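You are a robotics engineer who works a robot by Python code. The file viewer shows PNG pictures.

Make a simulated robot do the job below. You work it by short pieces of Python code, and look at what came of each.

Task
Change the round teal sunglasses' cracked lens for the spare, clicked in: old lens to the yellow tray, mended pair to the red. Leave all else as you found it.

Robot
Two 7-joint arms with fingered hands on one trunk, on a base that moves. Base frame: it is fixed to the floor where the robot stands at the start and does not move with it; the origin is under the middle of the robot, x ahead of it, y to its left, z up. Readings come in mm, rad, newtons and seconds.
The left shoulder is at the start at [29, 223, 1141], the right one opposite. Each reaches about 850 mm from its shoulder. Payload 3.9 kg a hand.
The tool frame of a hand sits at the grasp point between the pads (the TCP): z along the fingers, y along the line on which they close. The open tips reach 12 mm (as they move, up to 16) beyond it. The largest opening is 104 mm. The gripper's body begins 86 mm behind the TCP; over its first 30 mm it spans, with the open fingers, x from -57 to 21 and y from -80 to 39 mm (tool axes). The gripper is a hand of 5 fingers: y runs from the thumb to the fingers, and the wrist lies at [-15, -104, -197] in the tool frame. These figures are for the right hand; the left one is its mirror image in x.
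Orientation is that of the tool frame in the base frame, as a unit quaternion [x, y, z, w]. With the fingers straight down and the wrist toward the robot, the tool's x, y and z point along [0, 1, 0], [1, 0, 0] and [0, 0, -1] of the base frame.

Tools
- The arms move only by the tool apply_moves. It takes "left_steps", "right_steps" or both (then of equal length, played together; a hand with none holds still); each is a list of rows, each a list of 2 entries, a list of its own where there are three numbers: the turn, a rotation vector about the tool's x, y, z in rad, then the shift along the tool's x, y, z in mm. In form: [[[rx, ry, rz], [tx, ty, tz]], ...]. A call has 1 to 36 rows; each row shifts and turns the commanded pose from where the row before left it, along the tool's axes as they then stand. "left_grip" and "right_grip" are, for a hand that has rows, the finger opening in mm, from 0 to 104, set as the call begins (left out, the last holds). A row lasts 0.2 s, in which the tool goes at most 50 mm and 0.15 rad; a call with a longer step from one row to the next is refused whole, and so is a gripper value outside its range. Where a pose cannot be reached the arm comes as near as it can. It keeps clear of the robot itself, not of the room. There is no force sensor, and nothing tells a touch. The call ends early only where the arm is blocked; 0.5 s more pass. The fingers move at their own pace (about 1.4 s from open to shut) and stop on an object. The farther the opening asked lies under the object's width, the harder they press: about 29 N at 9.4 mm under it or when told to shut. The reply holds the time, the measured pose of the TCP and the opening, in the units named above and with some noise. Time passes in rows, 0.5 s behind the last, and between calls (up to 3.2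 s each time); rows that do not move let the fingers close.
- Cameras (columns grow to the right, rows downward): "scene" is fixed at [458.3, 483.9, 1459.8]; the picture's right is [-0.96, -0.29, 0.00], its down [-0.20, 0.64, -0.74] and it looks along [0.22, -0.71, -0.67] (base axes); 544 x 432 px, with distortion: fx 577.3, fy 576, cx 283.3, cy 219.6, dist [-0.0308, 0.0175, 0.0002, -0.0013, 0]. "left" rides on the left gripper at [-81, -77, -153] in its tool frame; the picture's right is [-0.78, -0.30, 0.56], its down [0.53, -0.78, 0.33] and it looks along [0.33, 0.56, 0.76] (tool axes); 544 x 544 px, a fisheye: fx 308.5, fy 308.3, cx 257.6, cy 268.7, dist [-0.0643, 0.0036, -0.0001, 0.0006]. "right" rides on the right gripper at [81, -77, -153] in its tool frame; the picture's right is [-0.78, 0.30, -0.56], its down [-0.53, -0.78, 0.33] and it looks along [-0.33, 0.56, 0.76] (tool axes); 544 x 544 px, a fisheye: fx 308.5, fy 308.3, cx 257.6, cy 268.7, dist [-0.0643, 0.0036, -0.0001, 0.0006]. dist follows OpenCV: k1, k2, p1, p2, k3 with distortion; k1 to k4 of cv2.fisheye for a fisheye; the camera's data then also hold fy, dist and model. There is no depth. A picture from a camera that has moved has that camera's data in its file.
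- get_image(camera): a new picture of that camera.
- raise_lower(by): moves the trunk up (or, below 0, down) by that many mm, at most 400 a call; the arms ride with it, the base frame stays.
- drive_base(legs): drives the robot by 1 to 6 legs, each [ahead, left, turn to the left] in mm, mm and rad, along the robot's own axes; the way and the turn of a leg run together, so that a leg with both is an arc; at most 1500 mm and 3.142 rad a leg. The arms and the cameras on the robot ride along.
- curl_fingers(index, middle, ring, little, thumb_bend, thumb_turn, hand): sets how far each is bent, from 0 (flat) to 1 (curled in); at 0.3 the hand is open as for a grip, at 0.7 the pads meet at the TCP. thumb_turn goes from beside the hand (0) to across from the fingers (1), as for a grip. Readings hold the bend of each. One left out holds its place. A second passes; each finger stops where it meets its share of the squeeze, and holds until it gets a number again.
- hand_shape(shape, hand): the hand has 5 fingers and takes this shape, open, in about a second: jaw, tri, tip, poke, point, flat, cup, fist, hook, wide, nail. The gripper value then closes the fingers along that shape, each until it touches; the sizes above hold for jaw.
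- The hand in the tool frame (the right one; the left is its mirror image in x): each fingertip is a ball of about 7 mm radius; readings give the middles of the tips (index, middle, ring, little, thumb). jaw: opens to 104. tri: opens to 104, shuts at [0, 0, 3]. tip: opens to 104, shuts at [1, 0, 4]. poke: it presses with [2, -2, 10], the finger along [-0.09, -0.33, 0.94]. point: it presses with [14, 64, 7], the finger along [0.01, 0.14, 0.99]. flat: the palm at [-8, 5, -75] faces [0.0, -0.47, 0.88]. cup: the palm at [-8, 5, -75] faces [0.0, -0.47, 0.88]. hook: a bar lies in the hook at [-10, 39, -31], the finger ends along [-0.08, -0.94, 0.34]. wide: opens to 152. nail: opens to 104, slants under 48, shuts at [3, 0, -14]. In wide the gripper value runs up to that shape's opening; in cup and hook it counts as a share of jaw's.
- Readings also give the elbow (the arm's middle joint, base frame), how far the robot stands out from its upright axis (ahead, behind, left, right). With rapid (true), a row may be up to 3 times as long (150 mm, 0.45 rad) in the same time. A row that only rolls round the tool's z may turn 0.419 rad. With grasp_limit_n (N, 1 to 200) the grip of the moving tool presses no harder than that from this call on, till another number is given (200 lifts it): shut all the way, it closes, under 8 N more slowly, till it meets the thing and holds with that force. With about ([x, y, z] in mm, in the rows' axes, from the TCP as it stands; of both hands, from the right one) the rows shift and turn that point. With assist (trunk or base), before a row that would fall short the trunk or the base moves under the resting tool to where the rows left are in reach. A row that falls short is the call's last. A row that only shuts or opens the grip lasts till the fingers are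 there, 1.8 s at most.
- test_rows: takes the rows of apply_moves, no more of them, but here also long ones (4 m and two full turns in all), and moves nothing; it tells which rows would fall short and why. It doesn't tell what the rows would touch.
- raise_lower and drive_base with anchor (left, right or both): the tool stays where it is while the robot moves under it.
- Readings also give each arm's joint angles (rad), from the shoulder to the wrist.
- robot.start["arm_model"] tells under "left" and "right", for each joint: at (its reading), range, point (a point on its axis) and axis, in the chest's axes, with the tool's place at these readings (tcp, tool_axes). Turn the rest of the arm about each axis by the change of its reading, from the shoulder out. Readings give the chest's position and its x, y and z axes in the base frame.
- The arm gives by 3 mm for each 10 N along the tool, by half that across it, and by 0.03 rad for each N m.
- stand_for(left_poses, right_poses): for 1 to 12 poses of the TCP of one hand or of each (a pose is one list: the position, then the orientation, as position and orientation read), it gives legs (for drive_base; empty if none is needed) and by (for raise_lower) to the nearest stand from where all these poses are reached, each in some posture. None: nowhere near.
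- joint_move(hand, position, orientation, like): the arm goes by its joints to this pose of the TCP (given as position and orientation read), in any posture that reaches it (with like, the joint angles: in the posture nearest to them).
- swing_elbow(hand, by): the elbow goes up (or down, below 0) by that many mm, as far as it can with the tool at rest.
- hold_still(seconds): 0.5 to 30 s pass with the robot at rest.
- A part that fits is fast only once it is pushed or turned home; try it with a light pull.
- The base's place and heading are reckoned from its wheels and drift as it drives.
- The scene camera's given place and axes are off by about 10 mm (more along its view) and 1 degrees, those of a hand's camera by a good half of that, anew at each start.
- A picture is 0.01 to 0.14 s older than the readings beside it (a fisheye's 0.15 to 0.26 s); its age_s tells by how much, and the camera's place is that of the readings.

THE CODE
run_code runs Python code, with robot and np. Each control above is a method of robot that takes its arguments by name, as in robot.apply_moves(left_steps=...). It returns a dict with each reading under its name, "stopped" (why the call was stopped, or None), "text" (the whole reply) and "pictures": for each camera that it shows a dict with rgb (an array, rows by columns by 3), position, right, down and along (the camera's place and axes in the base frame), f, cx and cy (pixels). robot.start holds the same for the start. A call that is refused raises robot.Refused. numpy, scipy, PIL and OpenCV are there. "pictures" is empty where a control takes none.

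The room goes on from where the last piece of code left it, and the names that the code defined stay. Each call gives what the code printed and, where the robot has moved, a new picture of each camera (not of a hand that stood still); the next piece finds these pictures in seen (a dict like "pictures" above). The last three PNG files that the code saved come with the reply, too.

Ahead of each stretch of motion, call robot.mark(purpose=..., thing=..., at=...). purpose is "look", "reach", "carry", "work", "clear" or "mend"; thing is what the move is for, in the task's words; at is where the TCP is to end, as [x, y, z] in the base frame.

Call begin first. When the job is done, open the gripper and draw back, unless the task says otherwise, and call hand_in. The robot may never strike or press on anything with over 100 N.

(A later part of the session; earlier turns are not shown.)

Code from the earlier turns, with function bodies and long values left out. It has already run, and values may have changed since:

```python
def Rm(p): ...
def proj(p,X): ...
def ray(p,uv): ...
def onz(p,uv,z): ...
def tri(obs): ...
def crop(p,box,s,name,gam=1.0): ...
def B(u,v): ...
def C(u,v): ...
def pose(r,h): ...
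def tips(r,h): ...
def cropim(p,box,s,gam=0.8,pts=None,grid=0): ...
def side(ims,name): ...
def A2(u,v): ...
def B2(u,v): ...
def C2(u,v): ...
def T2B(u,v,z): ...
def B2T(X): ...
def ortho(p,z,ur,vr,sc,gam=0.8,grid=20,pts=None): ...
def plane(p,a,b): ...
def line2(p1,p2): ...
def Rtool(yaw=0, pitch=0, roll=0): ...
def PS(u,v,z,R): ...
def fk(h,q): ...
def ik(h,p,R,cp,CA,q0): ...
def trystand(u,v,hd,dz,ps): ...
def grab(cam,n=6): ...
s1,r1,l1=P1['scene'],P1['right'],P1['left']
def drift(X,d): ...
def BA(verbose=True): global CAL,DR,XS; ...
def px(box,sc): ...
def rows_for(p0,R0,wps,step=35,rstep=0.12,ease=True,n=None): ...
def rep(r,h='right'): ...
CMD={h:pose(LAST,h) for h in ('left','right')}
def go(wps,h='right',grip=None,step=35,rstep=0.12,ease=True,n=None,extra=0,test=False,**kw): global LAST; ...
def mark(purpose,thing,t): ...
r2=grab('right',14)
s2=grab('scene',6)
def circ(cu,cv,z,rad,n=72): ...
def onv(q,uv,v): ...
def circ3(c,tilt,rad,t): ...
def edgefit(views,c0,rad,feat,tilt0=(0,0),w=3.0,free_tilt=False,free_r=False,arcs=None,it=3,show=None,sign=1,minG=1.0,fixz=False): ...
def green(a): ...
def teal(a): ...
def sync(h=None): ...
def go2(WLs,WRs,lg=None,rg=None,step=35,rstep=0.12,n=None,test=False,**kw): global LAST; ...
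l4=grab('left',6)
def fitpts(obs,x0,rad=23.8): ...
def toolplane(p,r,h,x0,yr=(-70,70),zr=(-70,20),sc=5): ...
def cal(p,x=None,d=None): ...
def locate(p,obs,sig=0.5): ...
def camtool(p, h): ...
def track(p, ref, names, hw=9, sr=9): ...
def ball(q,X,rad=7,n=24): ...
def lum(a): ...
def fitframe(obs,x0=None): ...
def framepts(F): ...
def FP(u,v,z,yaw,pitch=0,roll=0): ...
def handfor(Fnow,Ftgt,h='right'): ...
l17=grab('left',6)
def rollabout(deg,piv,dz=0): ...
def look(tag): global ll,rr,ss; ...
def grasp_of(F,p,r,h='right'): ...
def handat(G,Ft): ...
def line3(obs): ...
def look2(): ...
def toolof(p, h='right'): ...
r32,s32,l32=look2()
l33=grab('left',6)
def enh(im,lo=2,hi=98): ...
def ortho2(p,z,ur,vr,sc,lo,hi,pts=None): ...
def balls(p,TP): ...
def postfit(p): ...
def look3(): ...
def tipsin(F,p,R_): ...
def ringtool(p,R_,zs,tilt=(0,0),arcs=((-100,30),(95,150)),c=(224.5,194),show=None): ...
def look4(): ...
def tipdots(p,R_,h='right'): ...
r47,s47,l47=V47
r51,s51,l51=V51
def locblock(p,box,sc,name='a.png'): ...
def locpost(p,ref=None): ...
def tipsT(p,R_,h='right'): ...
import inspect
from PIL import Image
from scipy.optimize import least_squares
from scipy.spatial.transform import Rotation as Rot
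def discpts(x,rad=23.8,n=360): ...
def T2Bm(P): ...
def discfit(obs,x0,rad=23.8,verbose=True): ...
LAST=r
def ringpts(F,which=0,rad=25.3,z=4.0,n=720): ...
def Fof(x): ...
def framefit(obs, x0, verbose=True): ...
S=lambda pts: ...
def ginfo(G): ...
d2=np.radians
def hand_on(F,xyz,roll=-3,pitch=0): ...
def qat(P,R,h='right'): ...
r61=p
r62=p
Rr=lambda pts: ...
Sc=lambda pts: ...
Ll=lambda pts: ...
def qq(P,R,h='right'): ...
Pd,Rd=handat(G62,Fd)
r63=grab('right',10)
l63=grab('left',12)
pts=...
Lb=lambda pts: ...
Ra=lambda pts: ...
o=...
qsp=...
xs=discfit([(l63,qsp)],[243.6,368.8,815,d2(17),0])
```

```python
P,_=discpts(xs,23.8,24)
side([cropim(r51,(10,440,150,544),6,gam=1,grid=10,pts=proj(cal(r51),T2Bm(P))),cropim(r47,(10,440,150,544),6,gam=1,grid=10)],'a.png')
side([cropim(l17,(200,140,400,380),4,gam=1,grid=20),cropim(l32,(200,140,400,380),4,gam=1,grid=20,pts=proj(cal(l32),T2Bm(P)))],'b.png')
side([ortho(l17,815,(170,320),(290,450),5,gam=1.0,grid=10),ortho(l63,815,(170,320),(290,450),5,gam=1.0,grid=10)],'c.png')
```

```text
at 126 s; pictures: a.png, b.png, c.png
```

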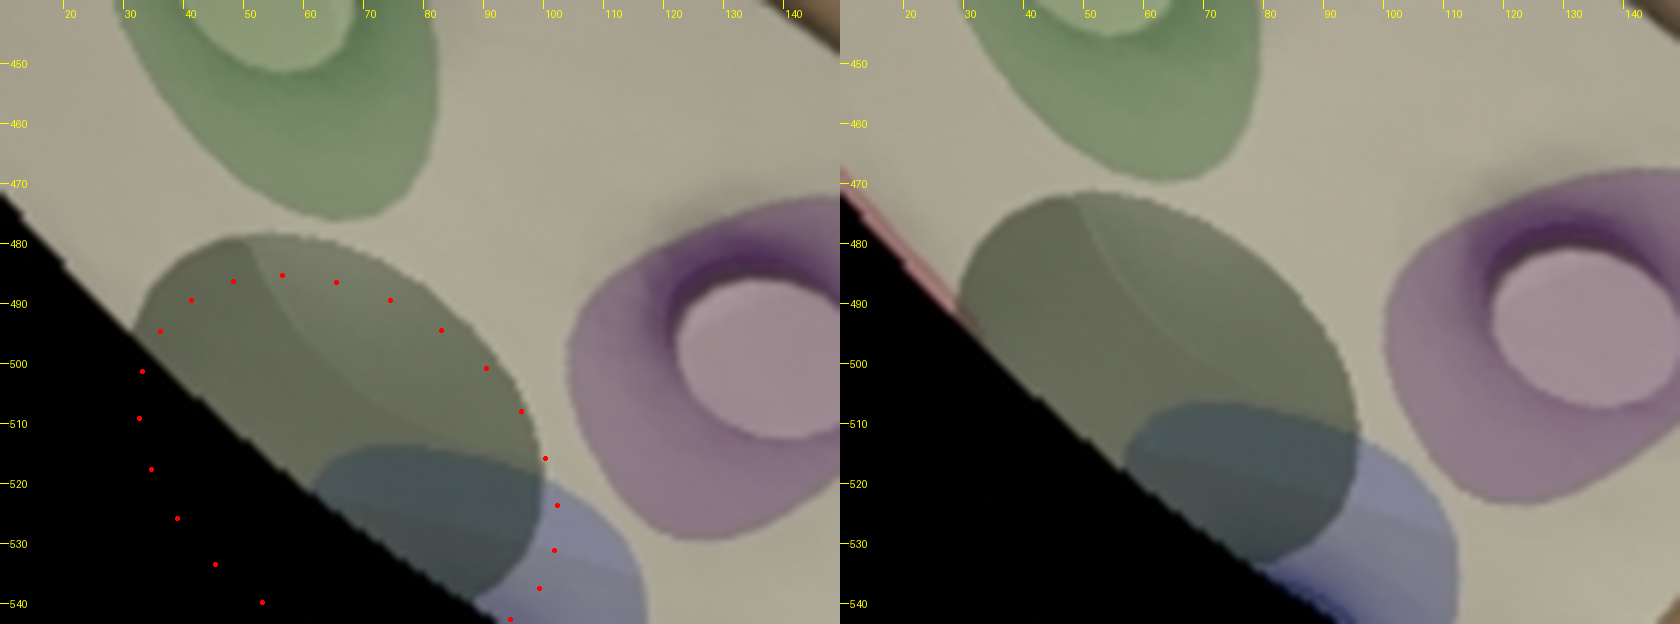

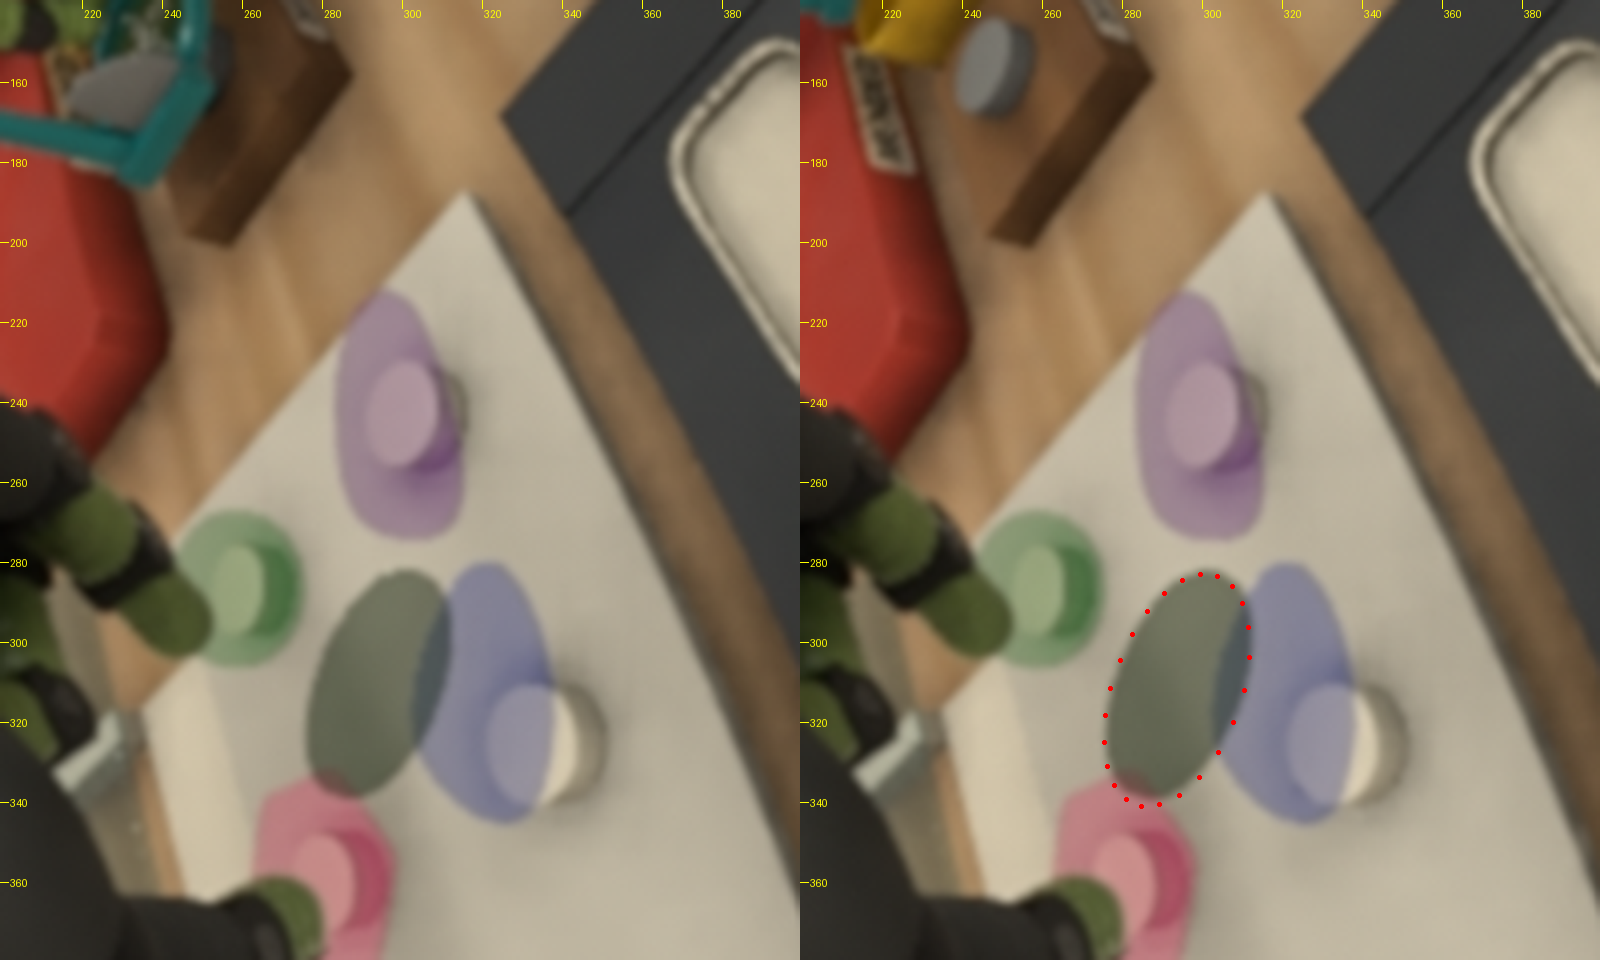

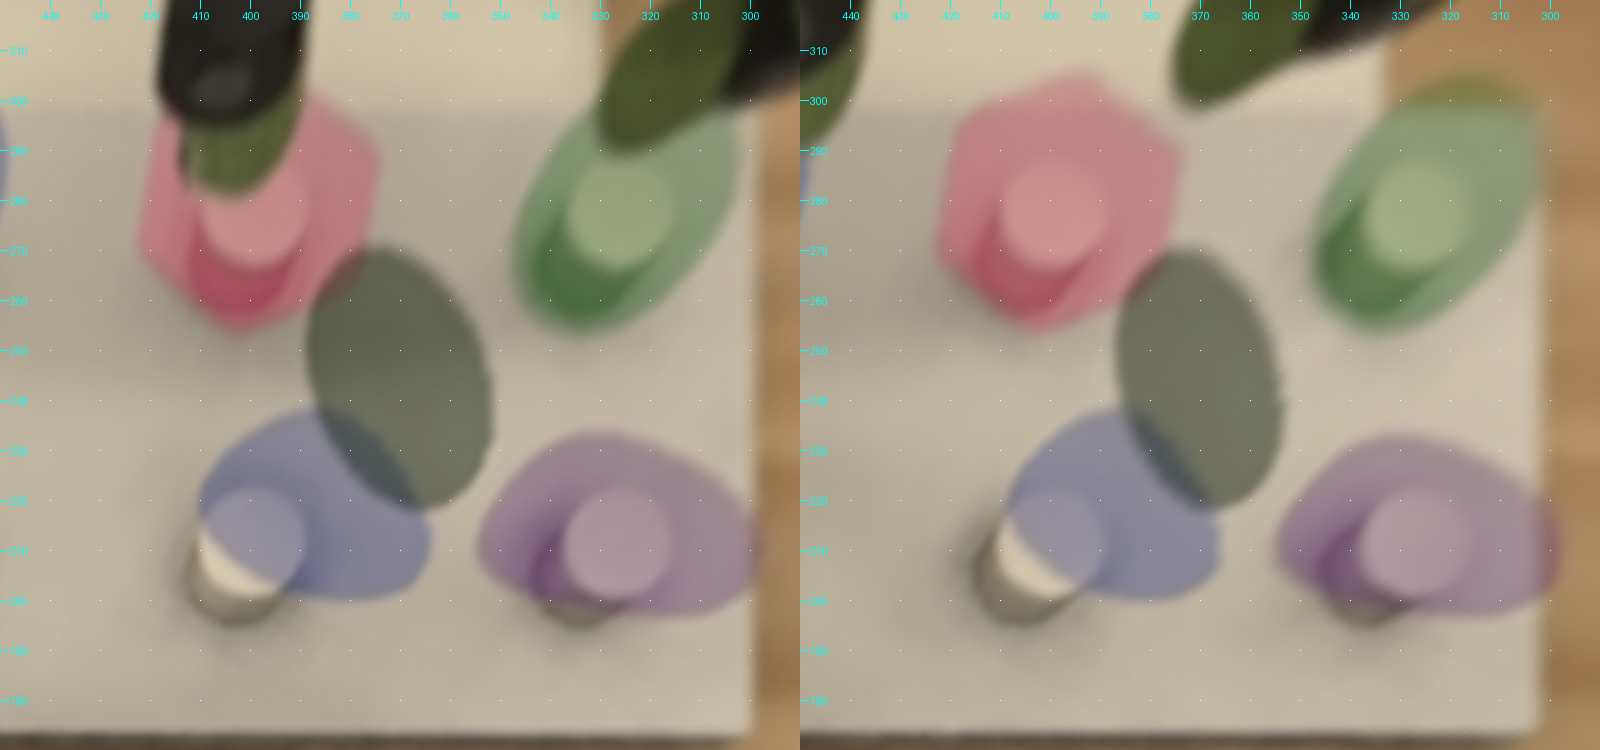

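```python
Ra=lambda pts:np.array([(x/6+10-.5,y/6+440-.5) for x,y in pts])
q51=Ra([(140,305),(170,265),(220,240),(280,233),(350,246),(420,283),(480,338),(525,405),(543,470),(535,530),(505,578),(475,597)])
Lc=lambda pts:np.array([(x/4+200-.5,y/4+140-.5) for x,y in pts])
q17=Lc([(405,569),(440,588),(452,635),(440,700),(405,762),(372,792),(345,798),(315,778),(306,735),(318,675),(345,615),(375,582)])
# purple peg and green peg in r51 as local check
for k in ('pegP','pegG'): print(k,proj(cal(r51),np.array(XS[k])[None]).round(1))
xs=discfit([(l63,qsp),(l17,q17),(r51,q51)],xs)
xs2=discfit([(l63,qsp),(l17,q17),(r51,q51)],xs,rad=23.3)
for k in ['l3','l4','l5','l6','l7','l8','l9','l10','l11']:
    pp=globals()[k]; print(k,B2T(np.array(pp['position'])).round(0),proj(cal(pp),T2B(211,399,816)[None])[0].round(0))
side([ortho(l4,816,(170,320),(290,450),5,gam=1.0,grid=10),ortho(s2,816,(170,320),(290,450),5,gam=1.0,grid=10)],'c.png')
```

```text
pegP [[138.9 500.7]]
pegG [[ 52.6 436.1]]
c [244.6 368.7 814.1] n [-0.04 -0.29  0.96] tilt 17.0 low [241.  346.2 807.1] high [248.2 391.2 821. ] rms 0.35
c [244.6 368.5 814. ] n [-0.05 -0.27  0.96] tilt 16.2 low [240.7 346.5 807.5] high [248.5 390.6 820.5] rms 0.77
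l3 [108. 296. 956.] [455. 552.]
l4 [106. 296. 934.] [436. 574.]
l5 [105. 294. 936.] [436. 575.]
l6 [105. 295. 935.] [434. 572.]
l7 [103. 295. 927.] [422. 587.]
l8 [106. 292. 928.] [426. 589.]
l9 [106. 291. 930.] [429. 586.]
l10 [104. 291. 948.] [443. 571.]
l11 [ 86. 457. 969.] [331. 324.]
at 126 s; pictures: c.png
```

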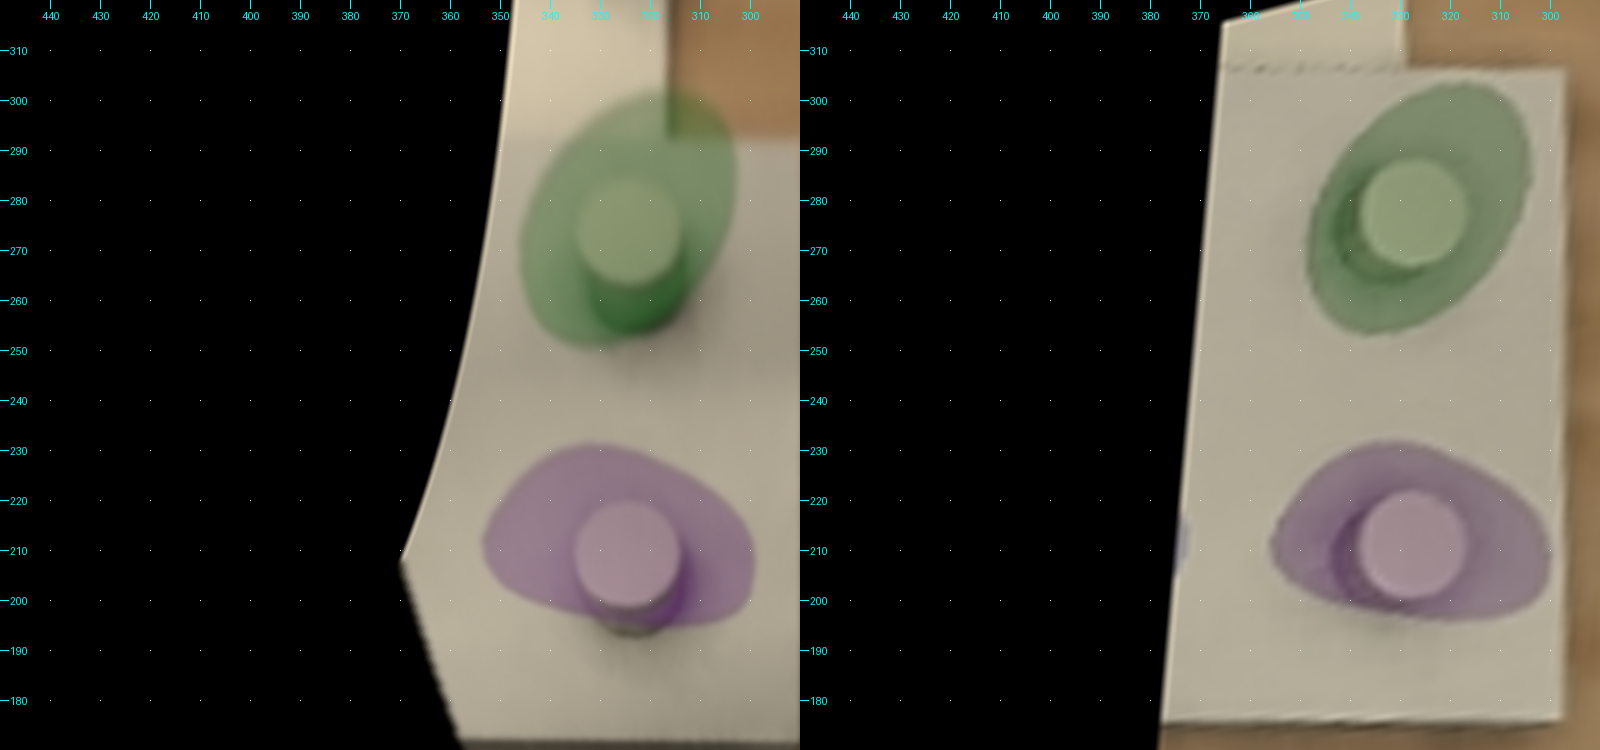

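```python
ims=[]
for k in ['l1','r1','r2','r3','s1']:
    pp=globals()[k]; uv=proj(cal(pp),T2B(211,399,816)[None])[0]
    print(k,B2T(np.array(pp['position'])).round(0),uv.round(0))
side([ortho(l1,816,(170,320),(290,450),4,gam=1.0,grid=10),ortho(r1,816,(170,320),(290,450),4,gam=1.0,grid=10),ortho(r2,816,(170,320),(290,450),4,gam=1.0,grid=10)],'c.png')
```

```text
l1 [ 232.  452. 1143.] [476. 349.]
r1 [  65.  189. 1154.] [-45. 218.]
r2 [   6.  299. 1004.] [87. 99.]
r3 [   5.  298. 1004.] [87. 98.]
s1 [   3.  715. 1460.] [ 82. 451.]
at 126 s; pictures: c.png
```

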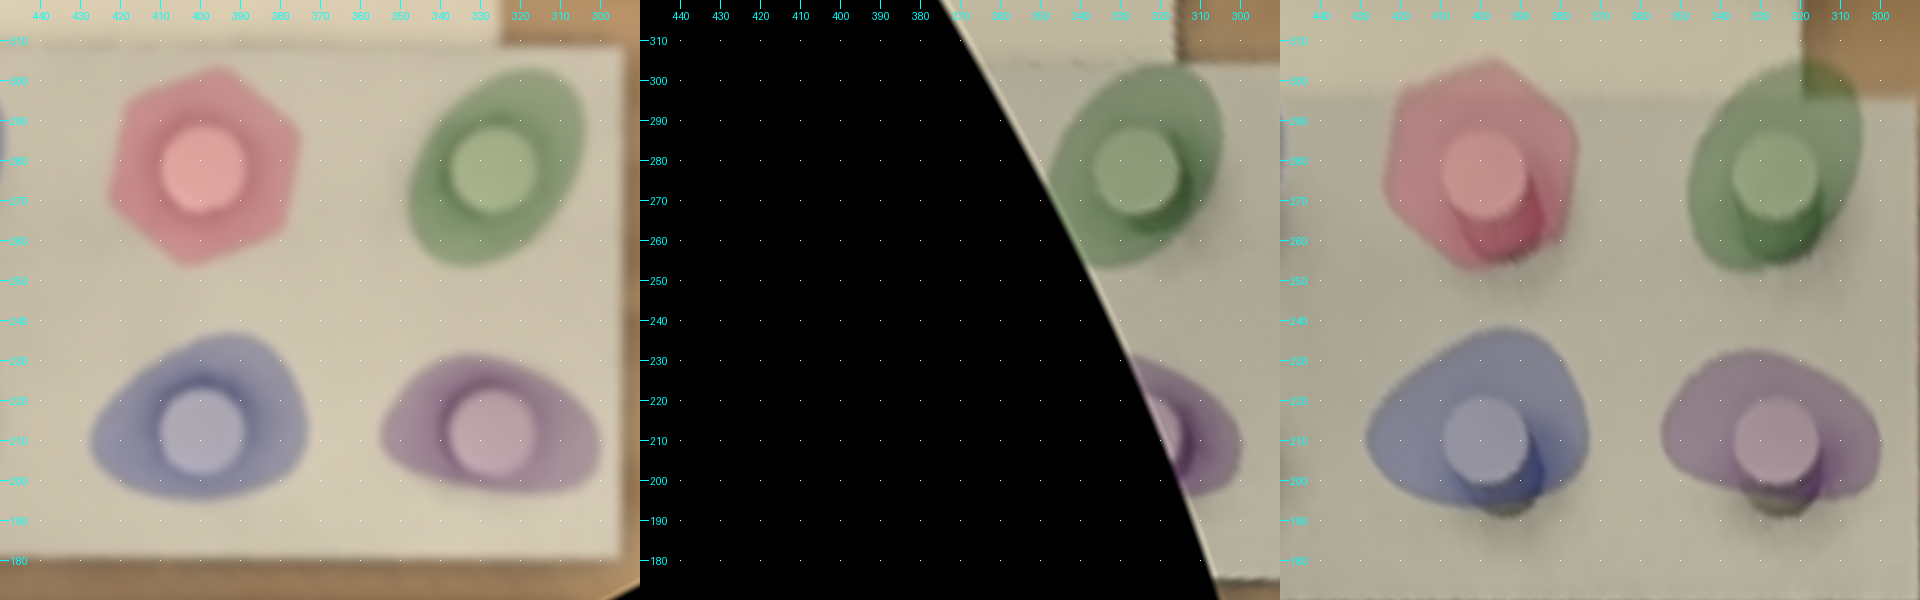

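```python
import cv2
def outline(p,z,ur,vr,feat,thr,sc=6):
    im=np.array(ortho(p,z,ur,vr,sc,gam=1.0,grid=1000)).astype(float)
    m=(cv2.GaussianBlur(feat(im),(0,0),1.5)>thr).astype(np.uint8)
    cs,_=cv2.findContours(m,cv2.RETR_EXTERNAL,cv2.CHAIN_APPROX_NONE)
    c=max(cs,key=cv2.contourArea); c=cv2.convexHull(c)[:,0,:].astype(float)
    return np.c_[ur[1]-c[:,1]/sc,vr[1]-c[:,0]/sc]
ob=outline(l1,816,(185,245),(365,435),lambda a:a[...,2]-a[...,0],-8)
print(ob.min(0),ob.max(0),len(ob))
def dense(o,n=600):
    o=np.r_[o,o[:1]]; s=np.r_[0,np.cumsum(np.linalg.norm(np.diff(o,axis=0),axis=1))]
    t=np.linspace(0,s[-1],n,endpoint=False); return np.c_[np.interp(t,s,o[:,0]),np.interp(t,s,o[:,1])]
from scipy.ndimage import gaussian_filter1d
obd=gaussian_filter1d(dense(ob),4,axis=0,mode='wrap')-np.array([212.3,399.7])
def shapepts(x,sh): 
    return np.c_[sh,np.zeros(len(sh))]@Rot.from_rotvec(x[3:6]).as_matrix().T+x[:3]
def shapefit(obs,x0,sh):
    cs=[(cal(p),np.asarray(q,float)) for p,q in obs]; n=len(sh)
    def f(x):
        P=T2Bm(shapepts(x,sh)); out=[]
        for c,q in cs:
            uv=proj(c,P); d=np.linalg.norm(uv[None]-q[:,None],axis=2); i=d.argmin(1)
            t=uv[(i+2)%n]-uv[i-2]; t/=np.linalg.norm(t,axis=1)[:,None]+1e-9
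            e=q-uv[i]; out.append(e[:,0]*t[:,1]-e[:,1]*t[:,0])
        return np.concatenate(out)
    s=least_squares(f,x0,x_scale=[1,1,1,.05,.05,.05]); P=shapepts(s.x,sh)
    print('c',s.x[:3].round(1),'rv',np.degrees(s.x[3:]).round(1),'tot',np.degrees(np.linalg.norm(s.x[3:])).round(1),'low',P[P[:,2].argmin()].round(1),'high',P[P[:,2].argmax()].round(1),'rms',np.sqrt(np.mean(s.fun**2)).round(2))
    return s.x
b63=Lb([(523,422),(560,445),(592,510),(604,590),(597,680),(570,733),(530,748),(480,735),(440,700),(425,650),(440,570),(470,490),(495,440)])
b17=Lc([(487,562),(520,582),(545,640),(556,710),(550,780),(530,815),(503,824),(465,810),(430,775),(413,720),(425,660),(450,595)])
b51=Ra([(314,485),(340,455),(400,444),(470,452),(543,475),(600,510),(635,560),(647,615)])
for y0 in (0,-30,-60,30):
    xb=shapefit([(l63,b63),(l17,b17),(r51,b51)],[218,385,813,d2(18),0,d2(y0)],obd)
```

```text
[195.  373.5] [236.5  427.33] 76
c [218.  385.2 812.9] rv [13.3  3.8  2.8] tot 14.1 low [224.7 360.6 806.6] high [211.9 411.5 819.5] rms 0.5
c [218.  385.2 812.9] rv [13.3  3.8  2.8] tot 14.1 low [224.7 360.6 806.6] high [211.9 411.5 819.5] rms 0.5
c [218.  385.2 812.9] rv [13.3  3.8  2.8] tot 14.1 low [224.7 360.6 806.6] high [211.9 411.5 819.5] rms 0.5
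c [218.  385.2 812.9] rv [13.3  3.8  2.8] tot 14.1 low [224.7 360.6 806.6] high [211.9 411.5 819.5] rms 0.5
at 126 s; pictures: none, as the robot has not moved
```

```python
from PIL import ImageDraw
red=lambda a:a[...,0]-a[...,1]
op_=outline(l1,816,(250,310),(368,430),red,28)
og=outline(l1,816,(248,308),(298,355),lambda a:a[...,1]-a[...,0],2)
ou=outline(l1,816,(188,240),(296,362),lambda a:a[...,2]-a[...,1],-6)
off=np.array([-0.6,-0.3])
OUT={'pink':dense(op_)+off,'green':dense(og)+off,'purple':dense(ou)+off,'blue':shapepts(xb,obd)[:,:2],'spare':discpts(xs,23.8)[0][:,:2]}
im=Image.new('RGB',(960,900),'white'); d=ImageDraw.Draw(im)
f=lambda q:((450-q[1])*6,(320-q[0])*6)
for k,c in zip(OUT,['red','green','purple','blue','black']): d.line([f(q) for q in OUT[k]],fill=c,width=2)
for q in [(243.3,402.2),(243.3,335.2),(243.3,398),(243.3,340)]:
    x,y=f(q); d.ellipse([x-42,y-42,x+42,y+42],outline='orange')
    print(q,{k:np.linalg.norm(OUT[k]-q,axis=1).min().round(1) for k in OUT})
im.save('a.png')
for rol in (0,10,20):
    print(rol,qq((243.3,368.7,815),Rtool(d2(-90),0,d2(rol)),'left'),qq((243.3,358,865),Rtool(d2(-90),0,d2(rol)),'left'))
print(qq((191,78,885),Rtool(d2(-45),0,0)))
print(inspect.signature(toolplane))
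try:
    t=toolplane(l63,LAST,'left',0); side([t],'b.png')
except Exception as e: print(e)
```

```text
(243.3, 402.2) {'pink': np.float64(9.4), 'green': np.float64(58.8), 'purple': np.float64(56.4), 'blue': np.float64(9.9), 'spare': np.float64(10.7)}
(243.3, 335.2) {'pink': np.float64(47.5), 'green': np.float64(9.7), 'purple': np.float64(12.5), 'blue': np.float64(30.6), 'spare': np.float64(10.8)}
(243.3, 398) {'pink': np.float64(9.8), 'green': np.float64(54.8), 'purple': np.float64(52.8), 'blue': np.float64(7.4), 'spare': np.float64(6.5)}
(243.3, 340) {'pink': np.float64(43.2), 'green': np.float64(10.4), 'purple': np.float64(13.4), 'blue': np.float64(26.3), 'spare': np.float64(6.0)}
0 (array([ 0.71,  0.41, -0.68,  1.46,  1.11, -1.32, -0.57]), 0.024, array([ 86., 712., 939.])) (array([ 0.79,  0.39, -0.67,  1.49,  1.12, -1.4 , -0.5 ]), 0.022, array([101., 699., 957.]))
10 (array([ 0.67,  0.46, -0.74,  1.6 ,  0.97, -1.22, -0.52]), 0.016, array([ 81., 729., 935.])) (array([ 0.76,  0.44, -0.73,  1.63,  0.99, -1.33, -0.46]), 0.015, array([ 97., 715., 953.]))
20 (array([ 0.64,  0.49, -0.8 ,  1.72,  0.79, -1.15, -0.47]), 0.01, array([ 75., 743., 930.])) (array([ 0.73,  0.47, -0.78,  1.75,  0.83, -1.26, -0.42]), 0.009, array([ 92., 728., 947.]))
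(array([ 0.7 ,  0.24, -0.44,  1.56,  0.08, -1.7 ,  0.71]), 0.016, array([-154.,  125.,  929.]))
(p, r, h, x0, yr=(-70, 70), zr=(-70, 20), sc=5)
at 126 s; pictures: a.png, b.png
```

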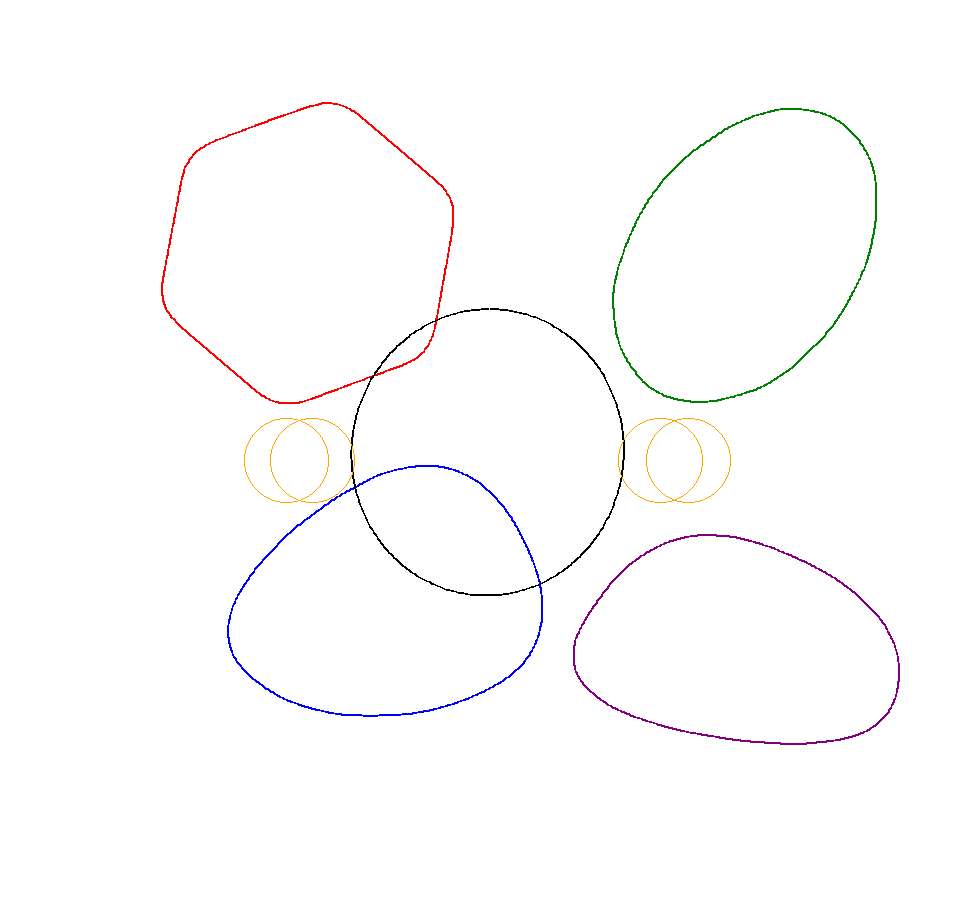

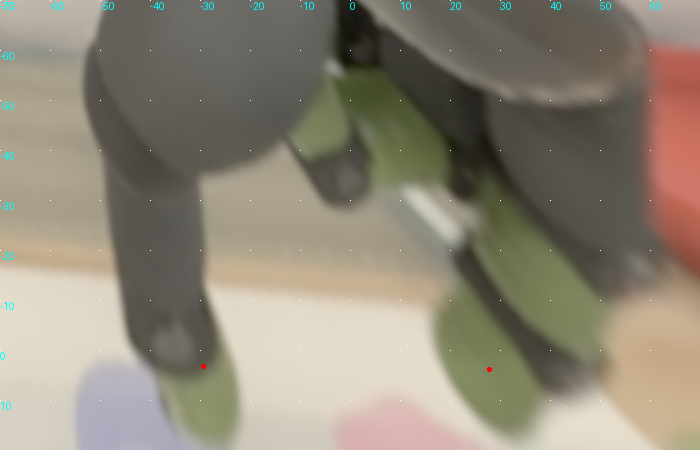

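```python
side([cropim(l1,(0,0,544,544),1.6,gam=0.9,grid=50),cropim(r2,(0,0,544,544),1.6,gam=0.9,grid=50)],'a.png')
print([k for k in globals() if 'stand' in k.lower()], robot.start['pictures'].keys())
st=robot.start['pictures']
side([Image.fromarray(st['left']['rgb']).resize((870,870)),Image.fromarray(st['right']['rgb']).resize((870,870))],'b.png')
```

```text
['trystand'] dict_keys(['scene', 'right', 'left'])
at 126 s; pictures: a.png, b.png
```

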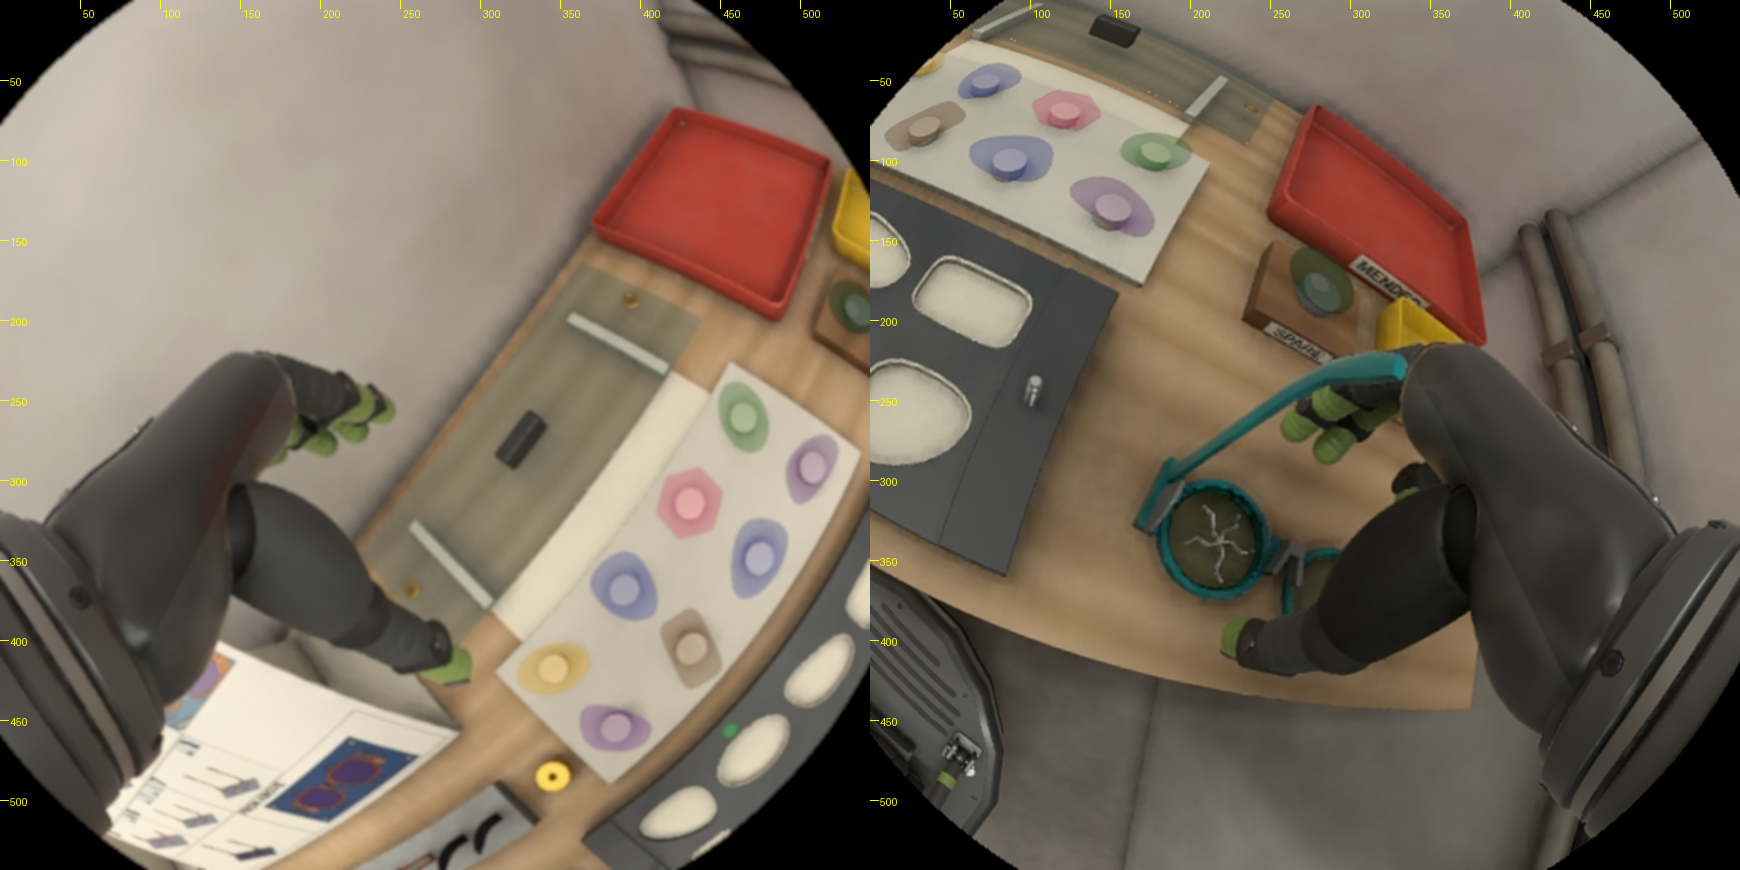

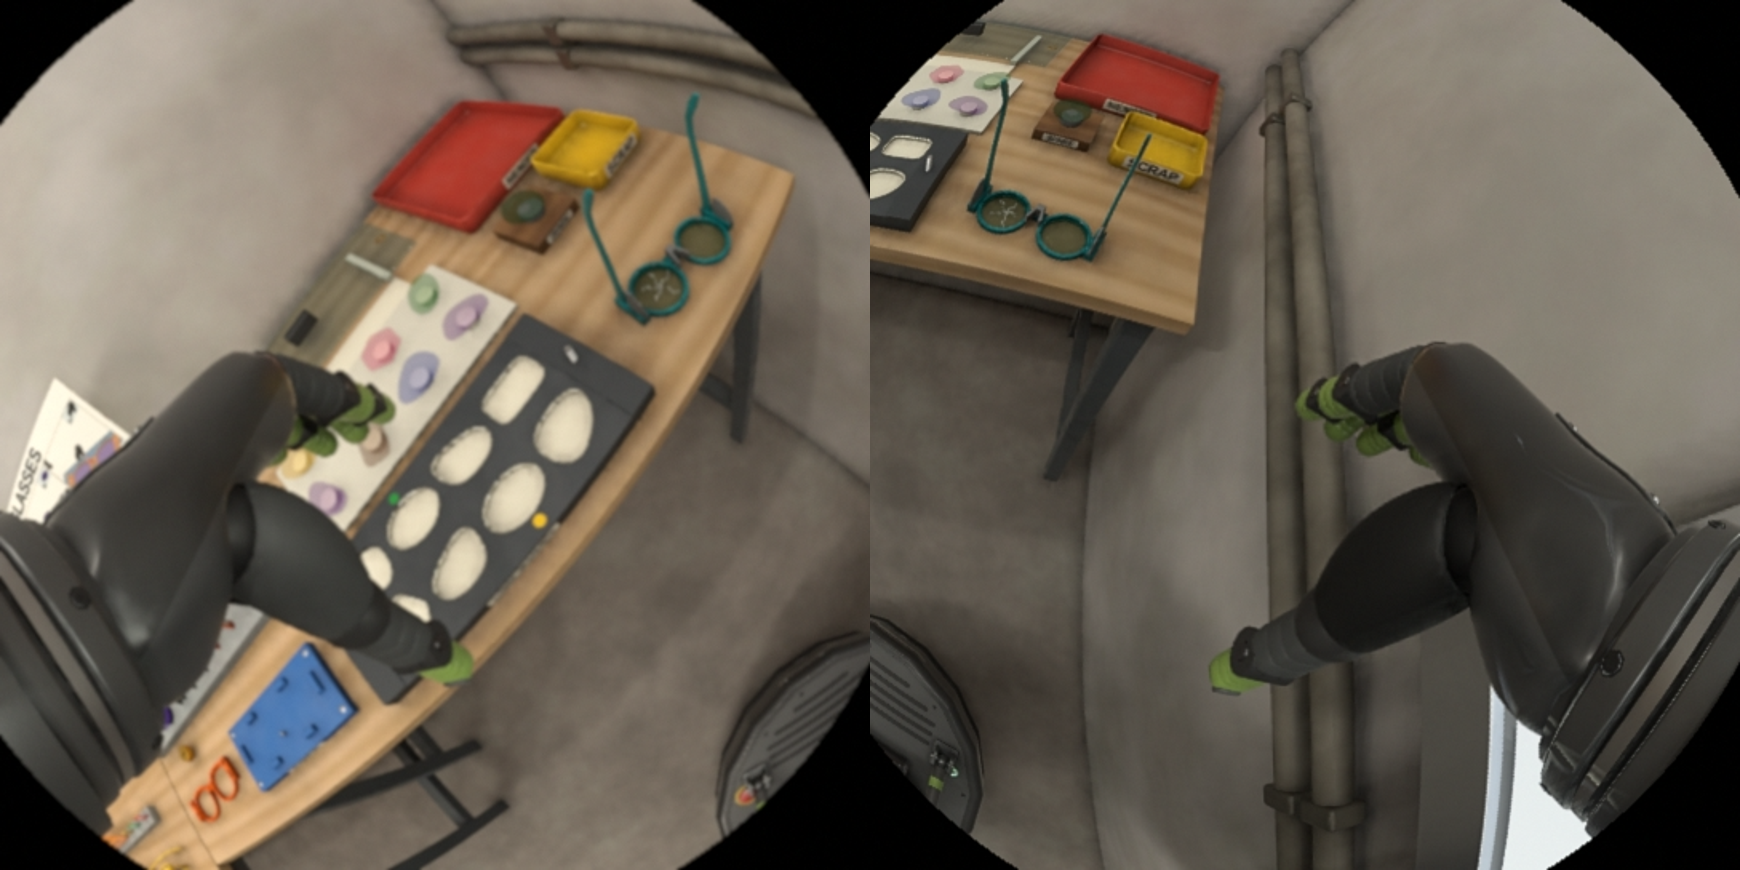

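```python
print(onz(l1,(287,458),800), onz(l1,(262,424),800))
Ra=lambda pts:np.array([(x/4+130-.5,y/4+230-.5) for x,y in pts])
Ll=lambda pts:np.array([((x-880)/4.5+200-.5,y/4.5+20-.5) for x,y in pts])
obs63=[(r63,'L',Ra([(113,330),(150,230),(255,187),(365,240),(424,370),(395,480),(295,527),(165,470)])),
(r63,'R',Ra([(570,415),(620,400),(675,418)])),(r63,'nose',Ra([(525,378)])),(r63,'tipL',[(356.5,91)]),
(l63,'L',Ll([(1400,185),(1440,215),(1430,290),(1305,300),(1335,230)]))]
xf=framefit(obs63,[117,216,800,-45,0,0]); F63=FP(*xf)
RS=Rtool(d2(-90),0,d2(12)); RW=Rtool(d2(-45),0,0)
cR=B2T(CMD['right'][0]); cL=B2T(CMD['left'][0])
WR=[(cR+[1,-1,28],Rd),((135,148,872),RW),((191,80,888),RW)]
WL=[((238,400,862),Rtool(d2(-88),0,d2(18))),((242.6,368.7,838),RS)]
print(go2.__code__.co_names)
go2(WL,WR,lg=52,n=8,test=True)
```

```text
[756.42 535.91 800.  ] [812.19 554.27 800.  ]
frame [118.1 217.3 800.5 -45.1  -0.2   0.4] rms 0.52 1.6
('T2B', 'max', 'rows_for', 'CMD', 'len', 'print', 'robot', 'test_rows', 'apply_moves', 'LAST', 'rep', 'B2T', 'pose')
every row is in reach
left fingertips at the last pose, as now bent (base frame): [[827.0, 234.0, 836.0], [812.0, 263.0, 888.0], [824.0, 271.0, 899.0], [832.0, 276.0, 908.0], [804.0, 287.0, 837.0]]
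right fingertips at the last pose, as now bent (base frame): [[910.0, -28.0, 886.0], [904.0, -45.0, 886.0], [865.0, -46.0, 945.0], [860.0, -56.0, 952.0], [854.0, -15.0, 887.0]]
at 126 s; pictures: scene
```

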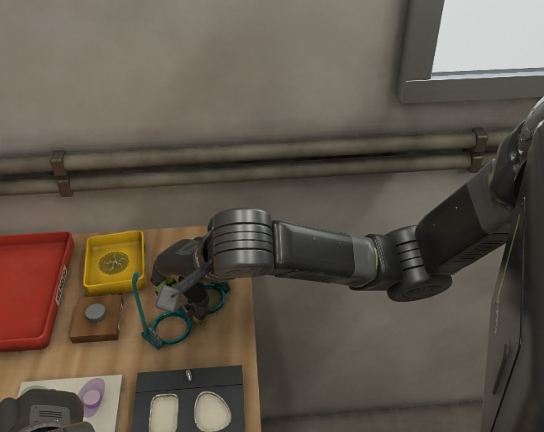

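```python
mark('reach','spare lens',(242.6,368.7,838))
r=go2(WL,WR,lg=52,n=8)
l64=grab('left',10); r64=grab('right',8); s64=grab('scene',8)
pts=np.array([proj(cal(l64),np.array(XS[k])[None])[0] for k in ['pegP','pegG','pegB','pegPink','ped','sheet1','sheet2','mat1']]); print(pts.round(1))
side([cropim(l64,(190,220,400,440),5,gam=1,grid=10,pts=pts)],'a.png')
```

```text
stopped None | t 128.3 left T [241.65 367.09 839.8 ] yaw -90.1 z [0.208, 0.004, -0.978] open 49.9 elbow [ 89. 729. 936.] q [0.84, 0.463, -0.731, 1.677, 0.948, -1.288, -0.473]
  tips [[-0.5, 32.8, 3.8], [9.1, -3.5, -47.3], [24.6, -7.8, -55.9], [35.8, -8.8, -62.0], [-0.2, -33.9, 2.9]] bend [0.5, 0.93, 0.95, 0.96, 0.51, 1.0]
  err [-0.95 -1.61  1.8 ]
stopped None | t 128.3 right T [188.83  80.63 889.2 ] yaw -44.8 z [0.001, -0.006, -1.0] open 42.7 elbow [-152.  129.  921.] q [0.831, 0.225, -0.408, 1.599, 0.052, -1.738, 0.686]
  tips [[9.2, 28.6, 4.4], [-8.0, 27.6, 3.9], [-25.2, -7.0, -55.7], [-36.0, -8.0, -62.3], [-0.1, -30.3, 2.6]] bend [0.53, 0.54, 0.95, 0.96, 0.55, 1.0]
  err [-2.17  0.63  1.2 ]
[[288.9 259.9]
 [232.7 308.4]
 [329.7 349.7]
 [257.8 390.4]
 [225.9 165.3]
 [308.3 201.5]
 [209.4 296.1]
 [325.1 180.7]]
at 128 s; pictures: scene, right, left, a.png
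```

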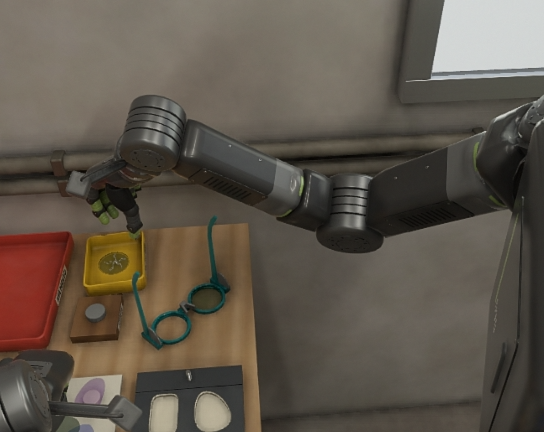

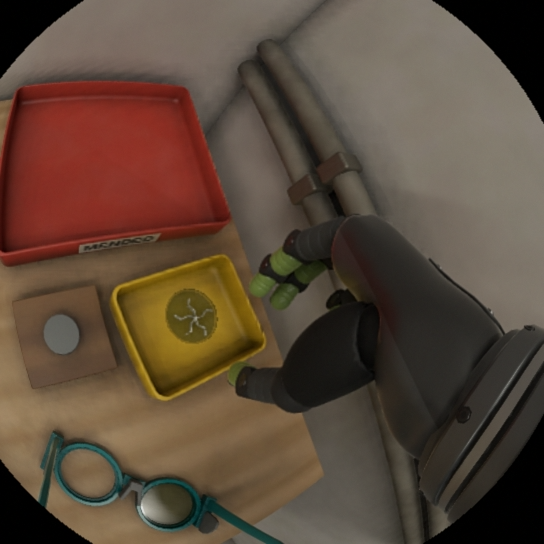

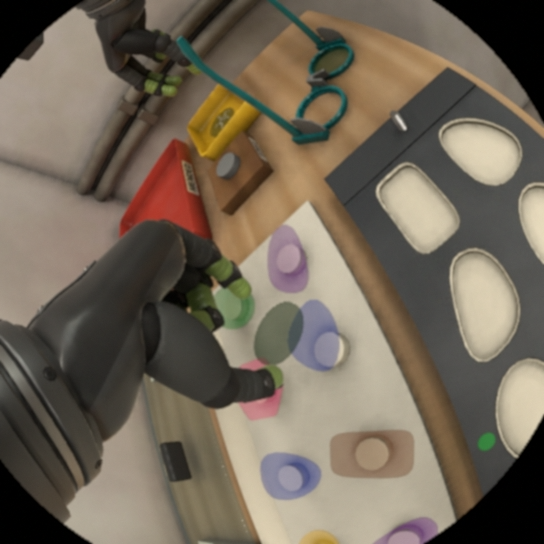

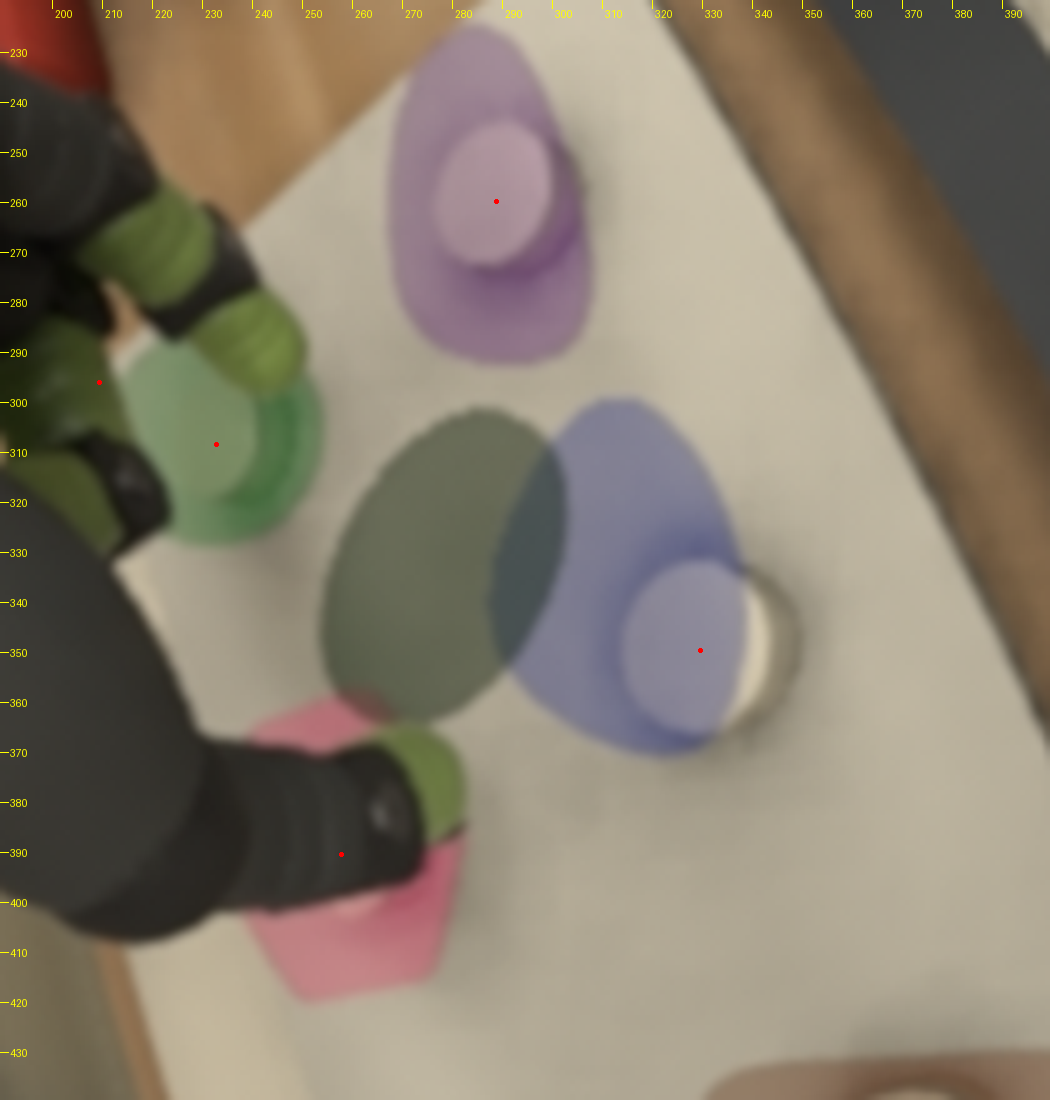

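```python
def pegfit(p,name,r=11.0,w=3.5,arcs=None,sign=1,show=None):
    c=B2T(np.array(XS[name]))
    kw=dict(fixz=True,w=w,minG=0.3,sign=sign)
    if arcs is not None: kw['arcs']=arcs
    o=edgefit([p],c,r,lambda a:a[...,0]+a[...,1]+a[...,2],**kw)
    return o
side([cropim(l63,(270,320,400,480),5,gam=1,grid=10),cropim(l64,(250,410,420,544),5,gam=1,grid=10),],'a.png')
side([cropim(l64,(200,140,350,230),7,gam=0.8,grid=10)],'b.png')
o=pegfit(l64,'pegP'); print(o)
o=pegfit(l64,'pegB'); print(o)
```

```text
circle [212.21 324.64 813.74] tilt [0. 0.] r 11.0 n [72] med 0.21
[212.21 324.64 813.74   0.     0.    11.  ]
circle [211.98 398.63 814.25] tilt [0. 0.] r 11.0 n [72] med 0.29
[211.98 398.63 814.25   0.     0.    11.  ]
at 128 s; pictures: a.png, b.png
```

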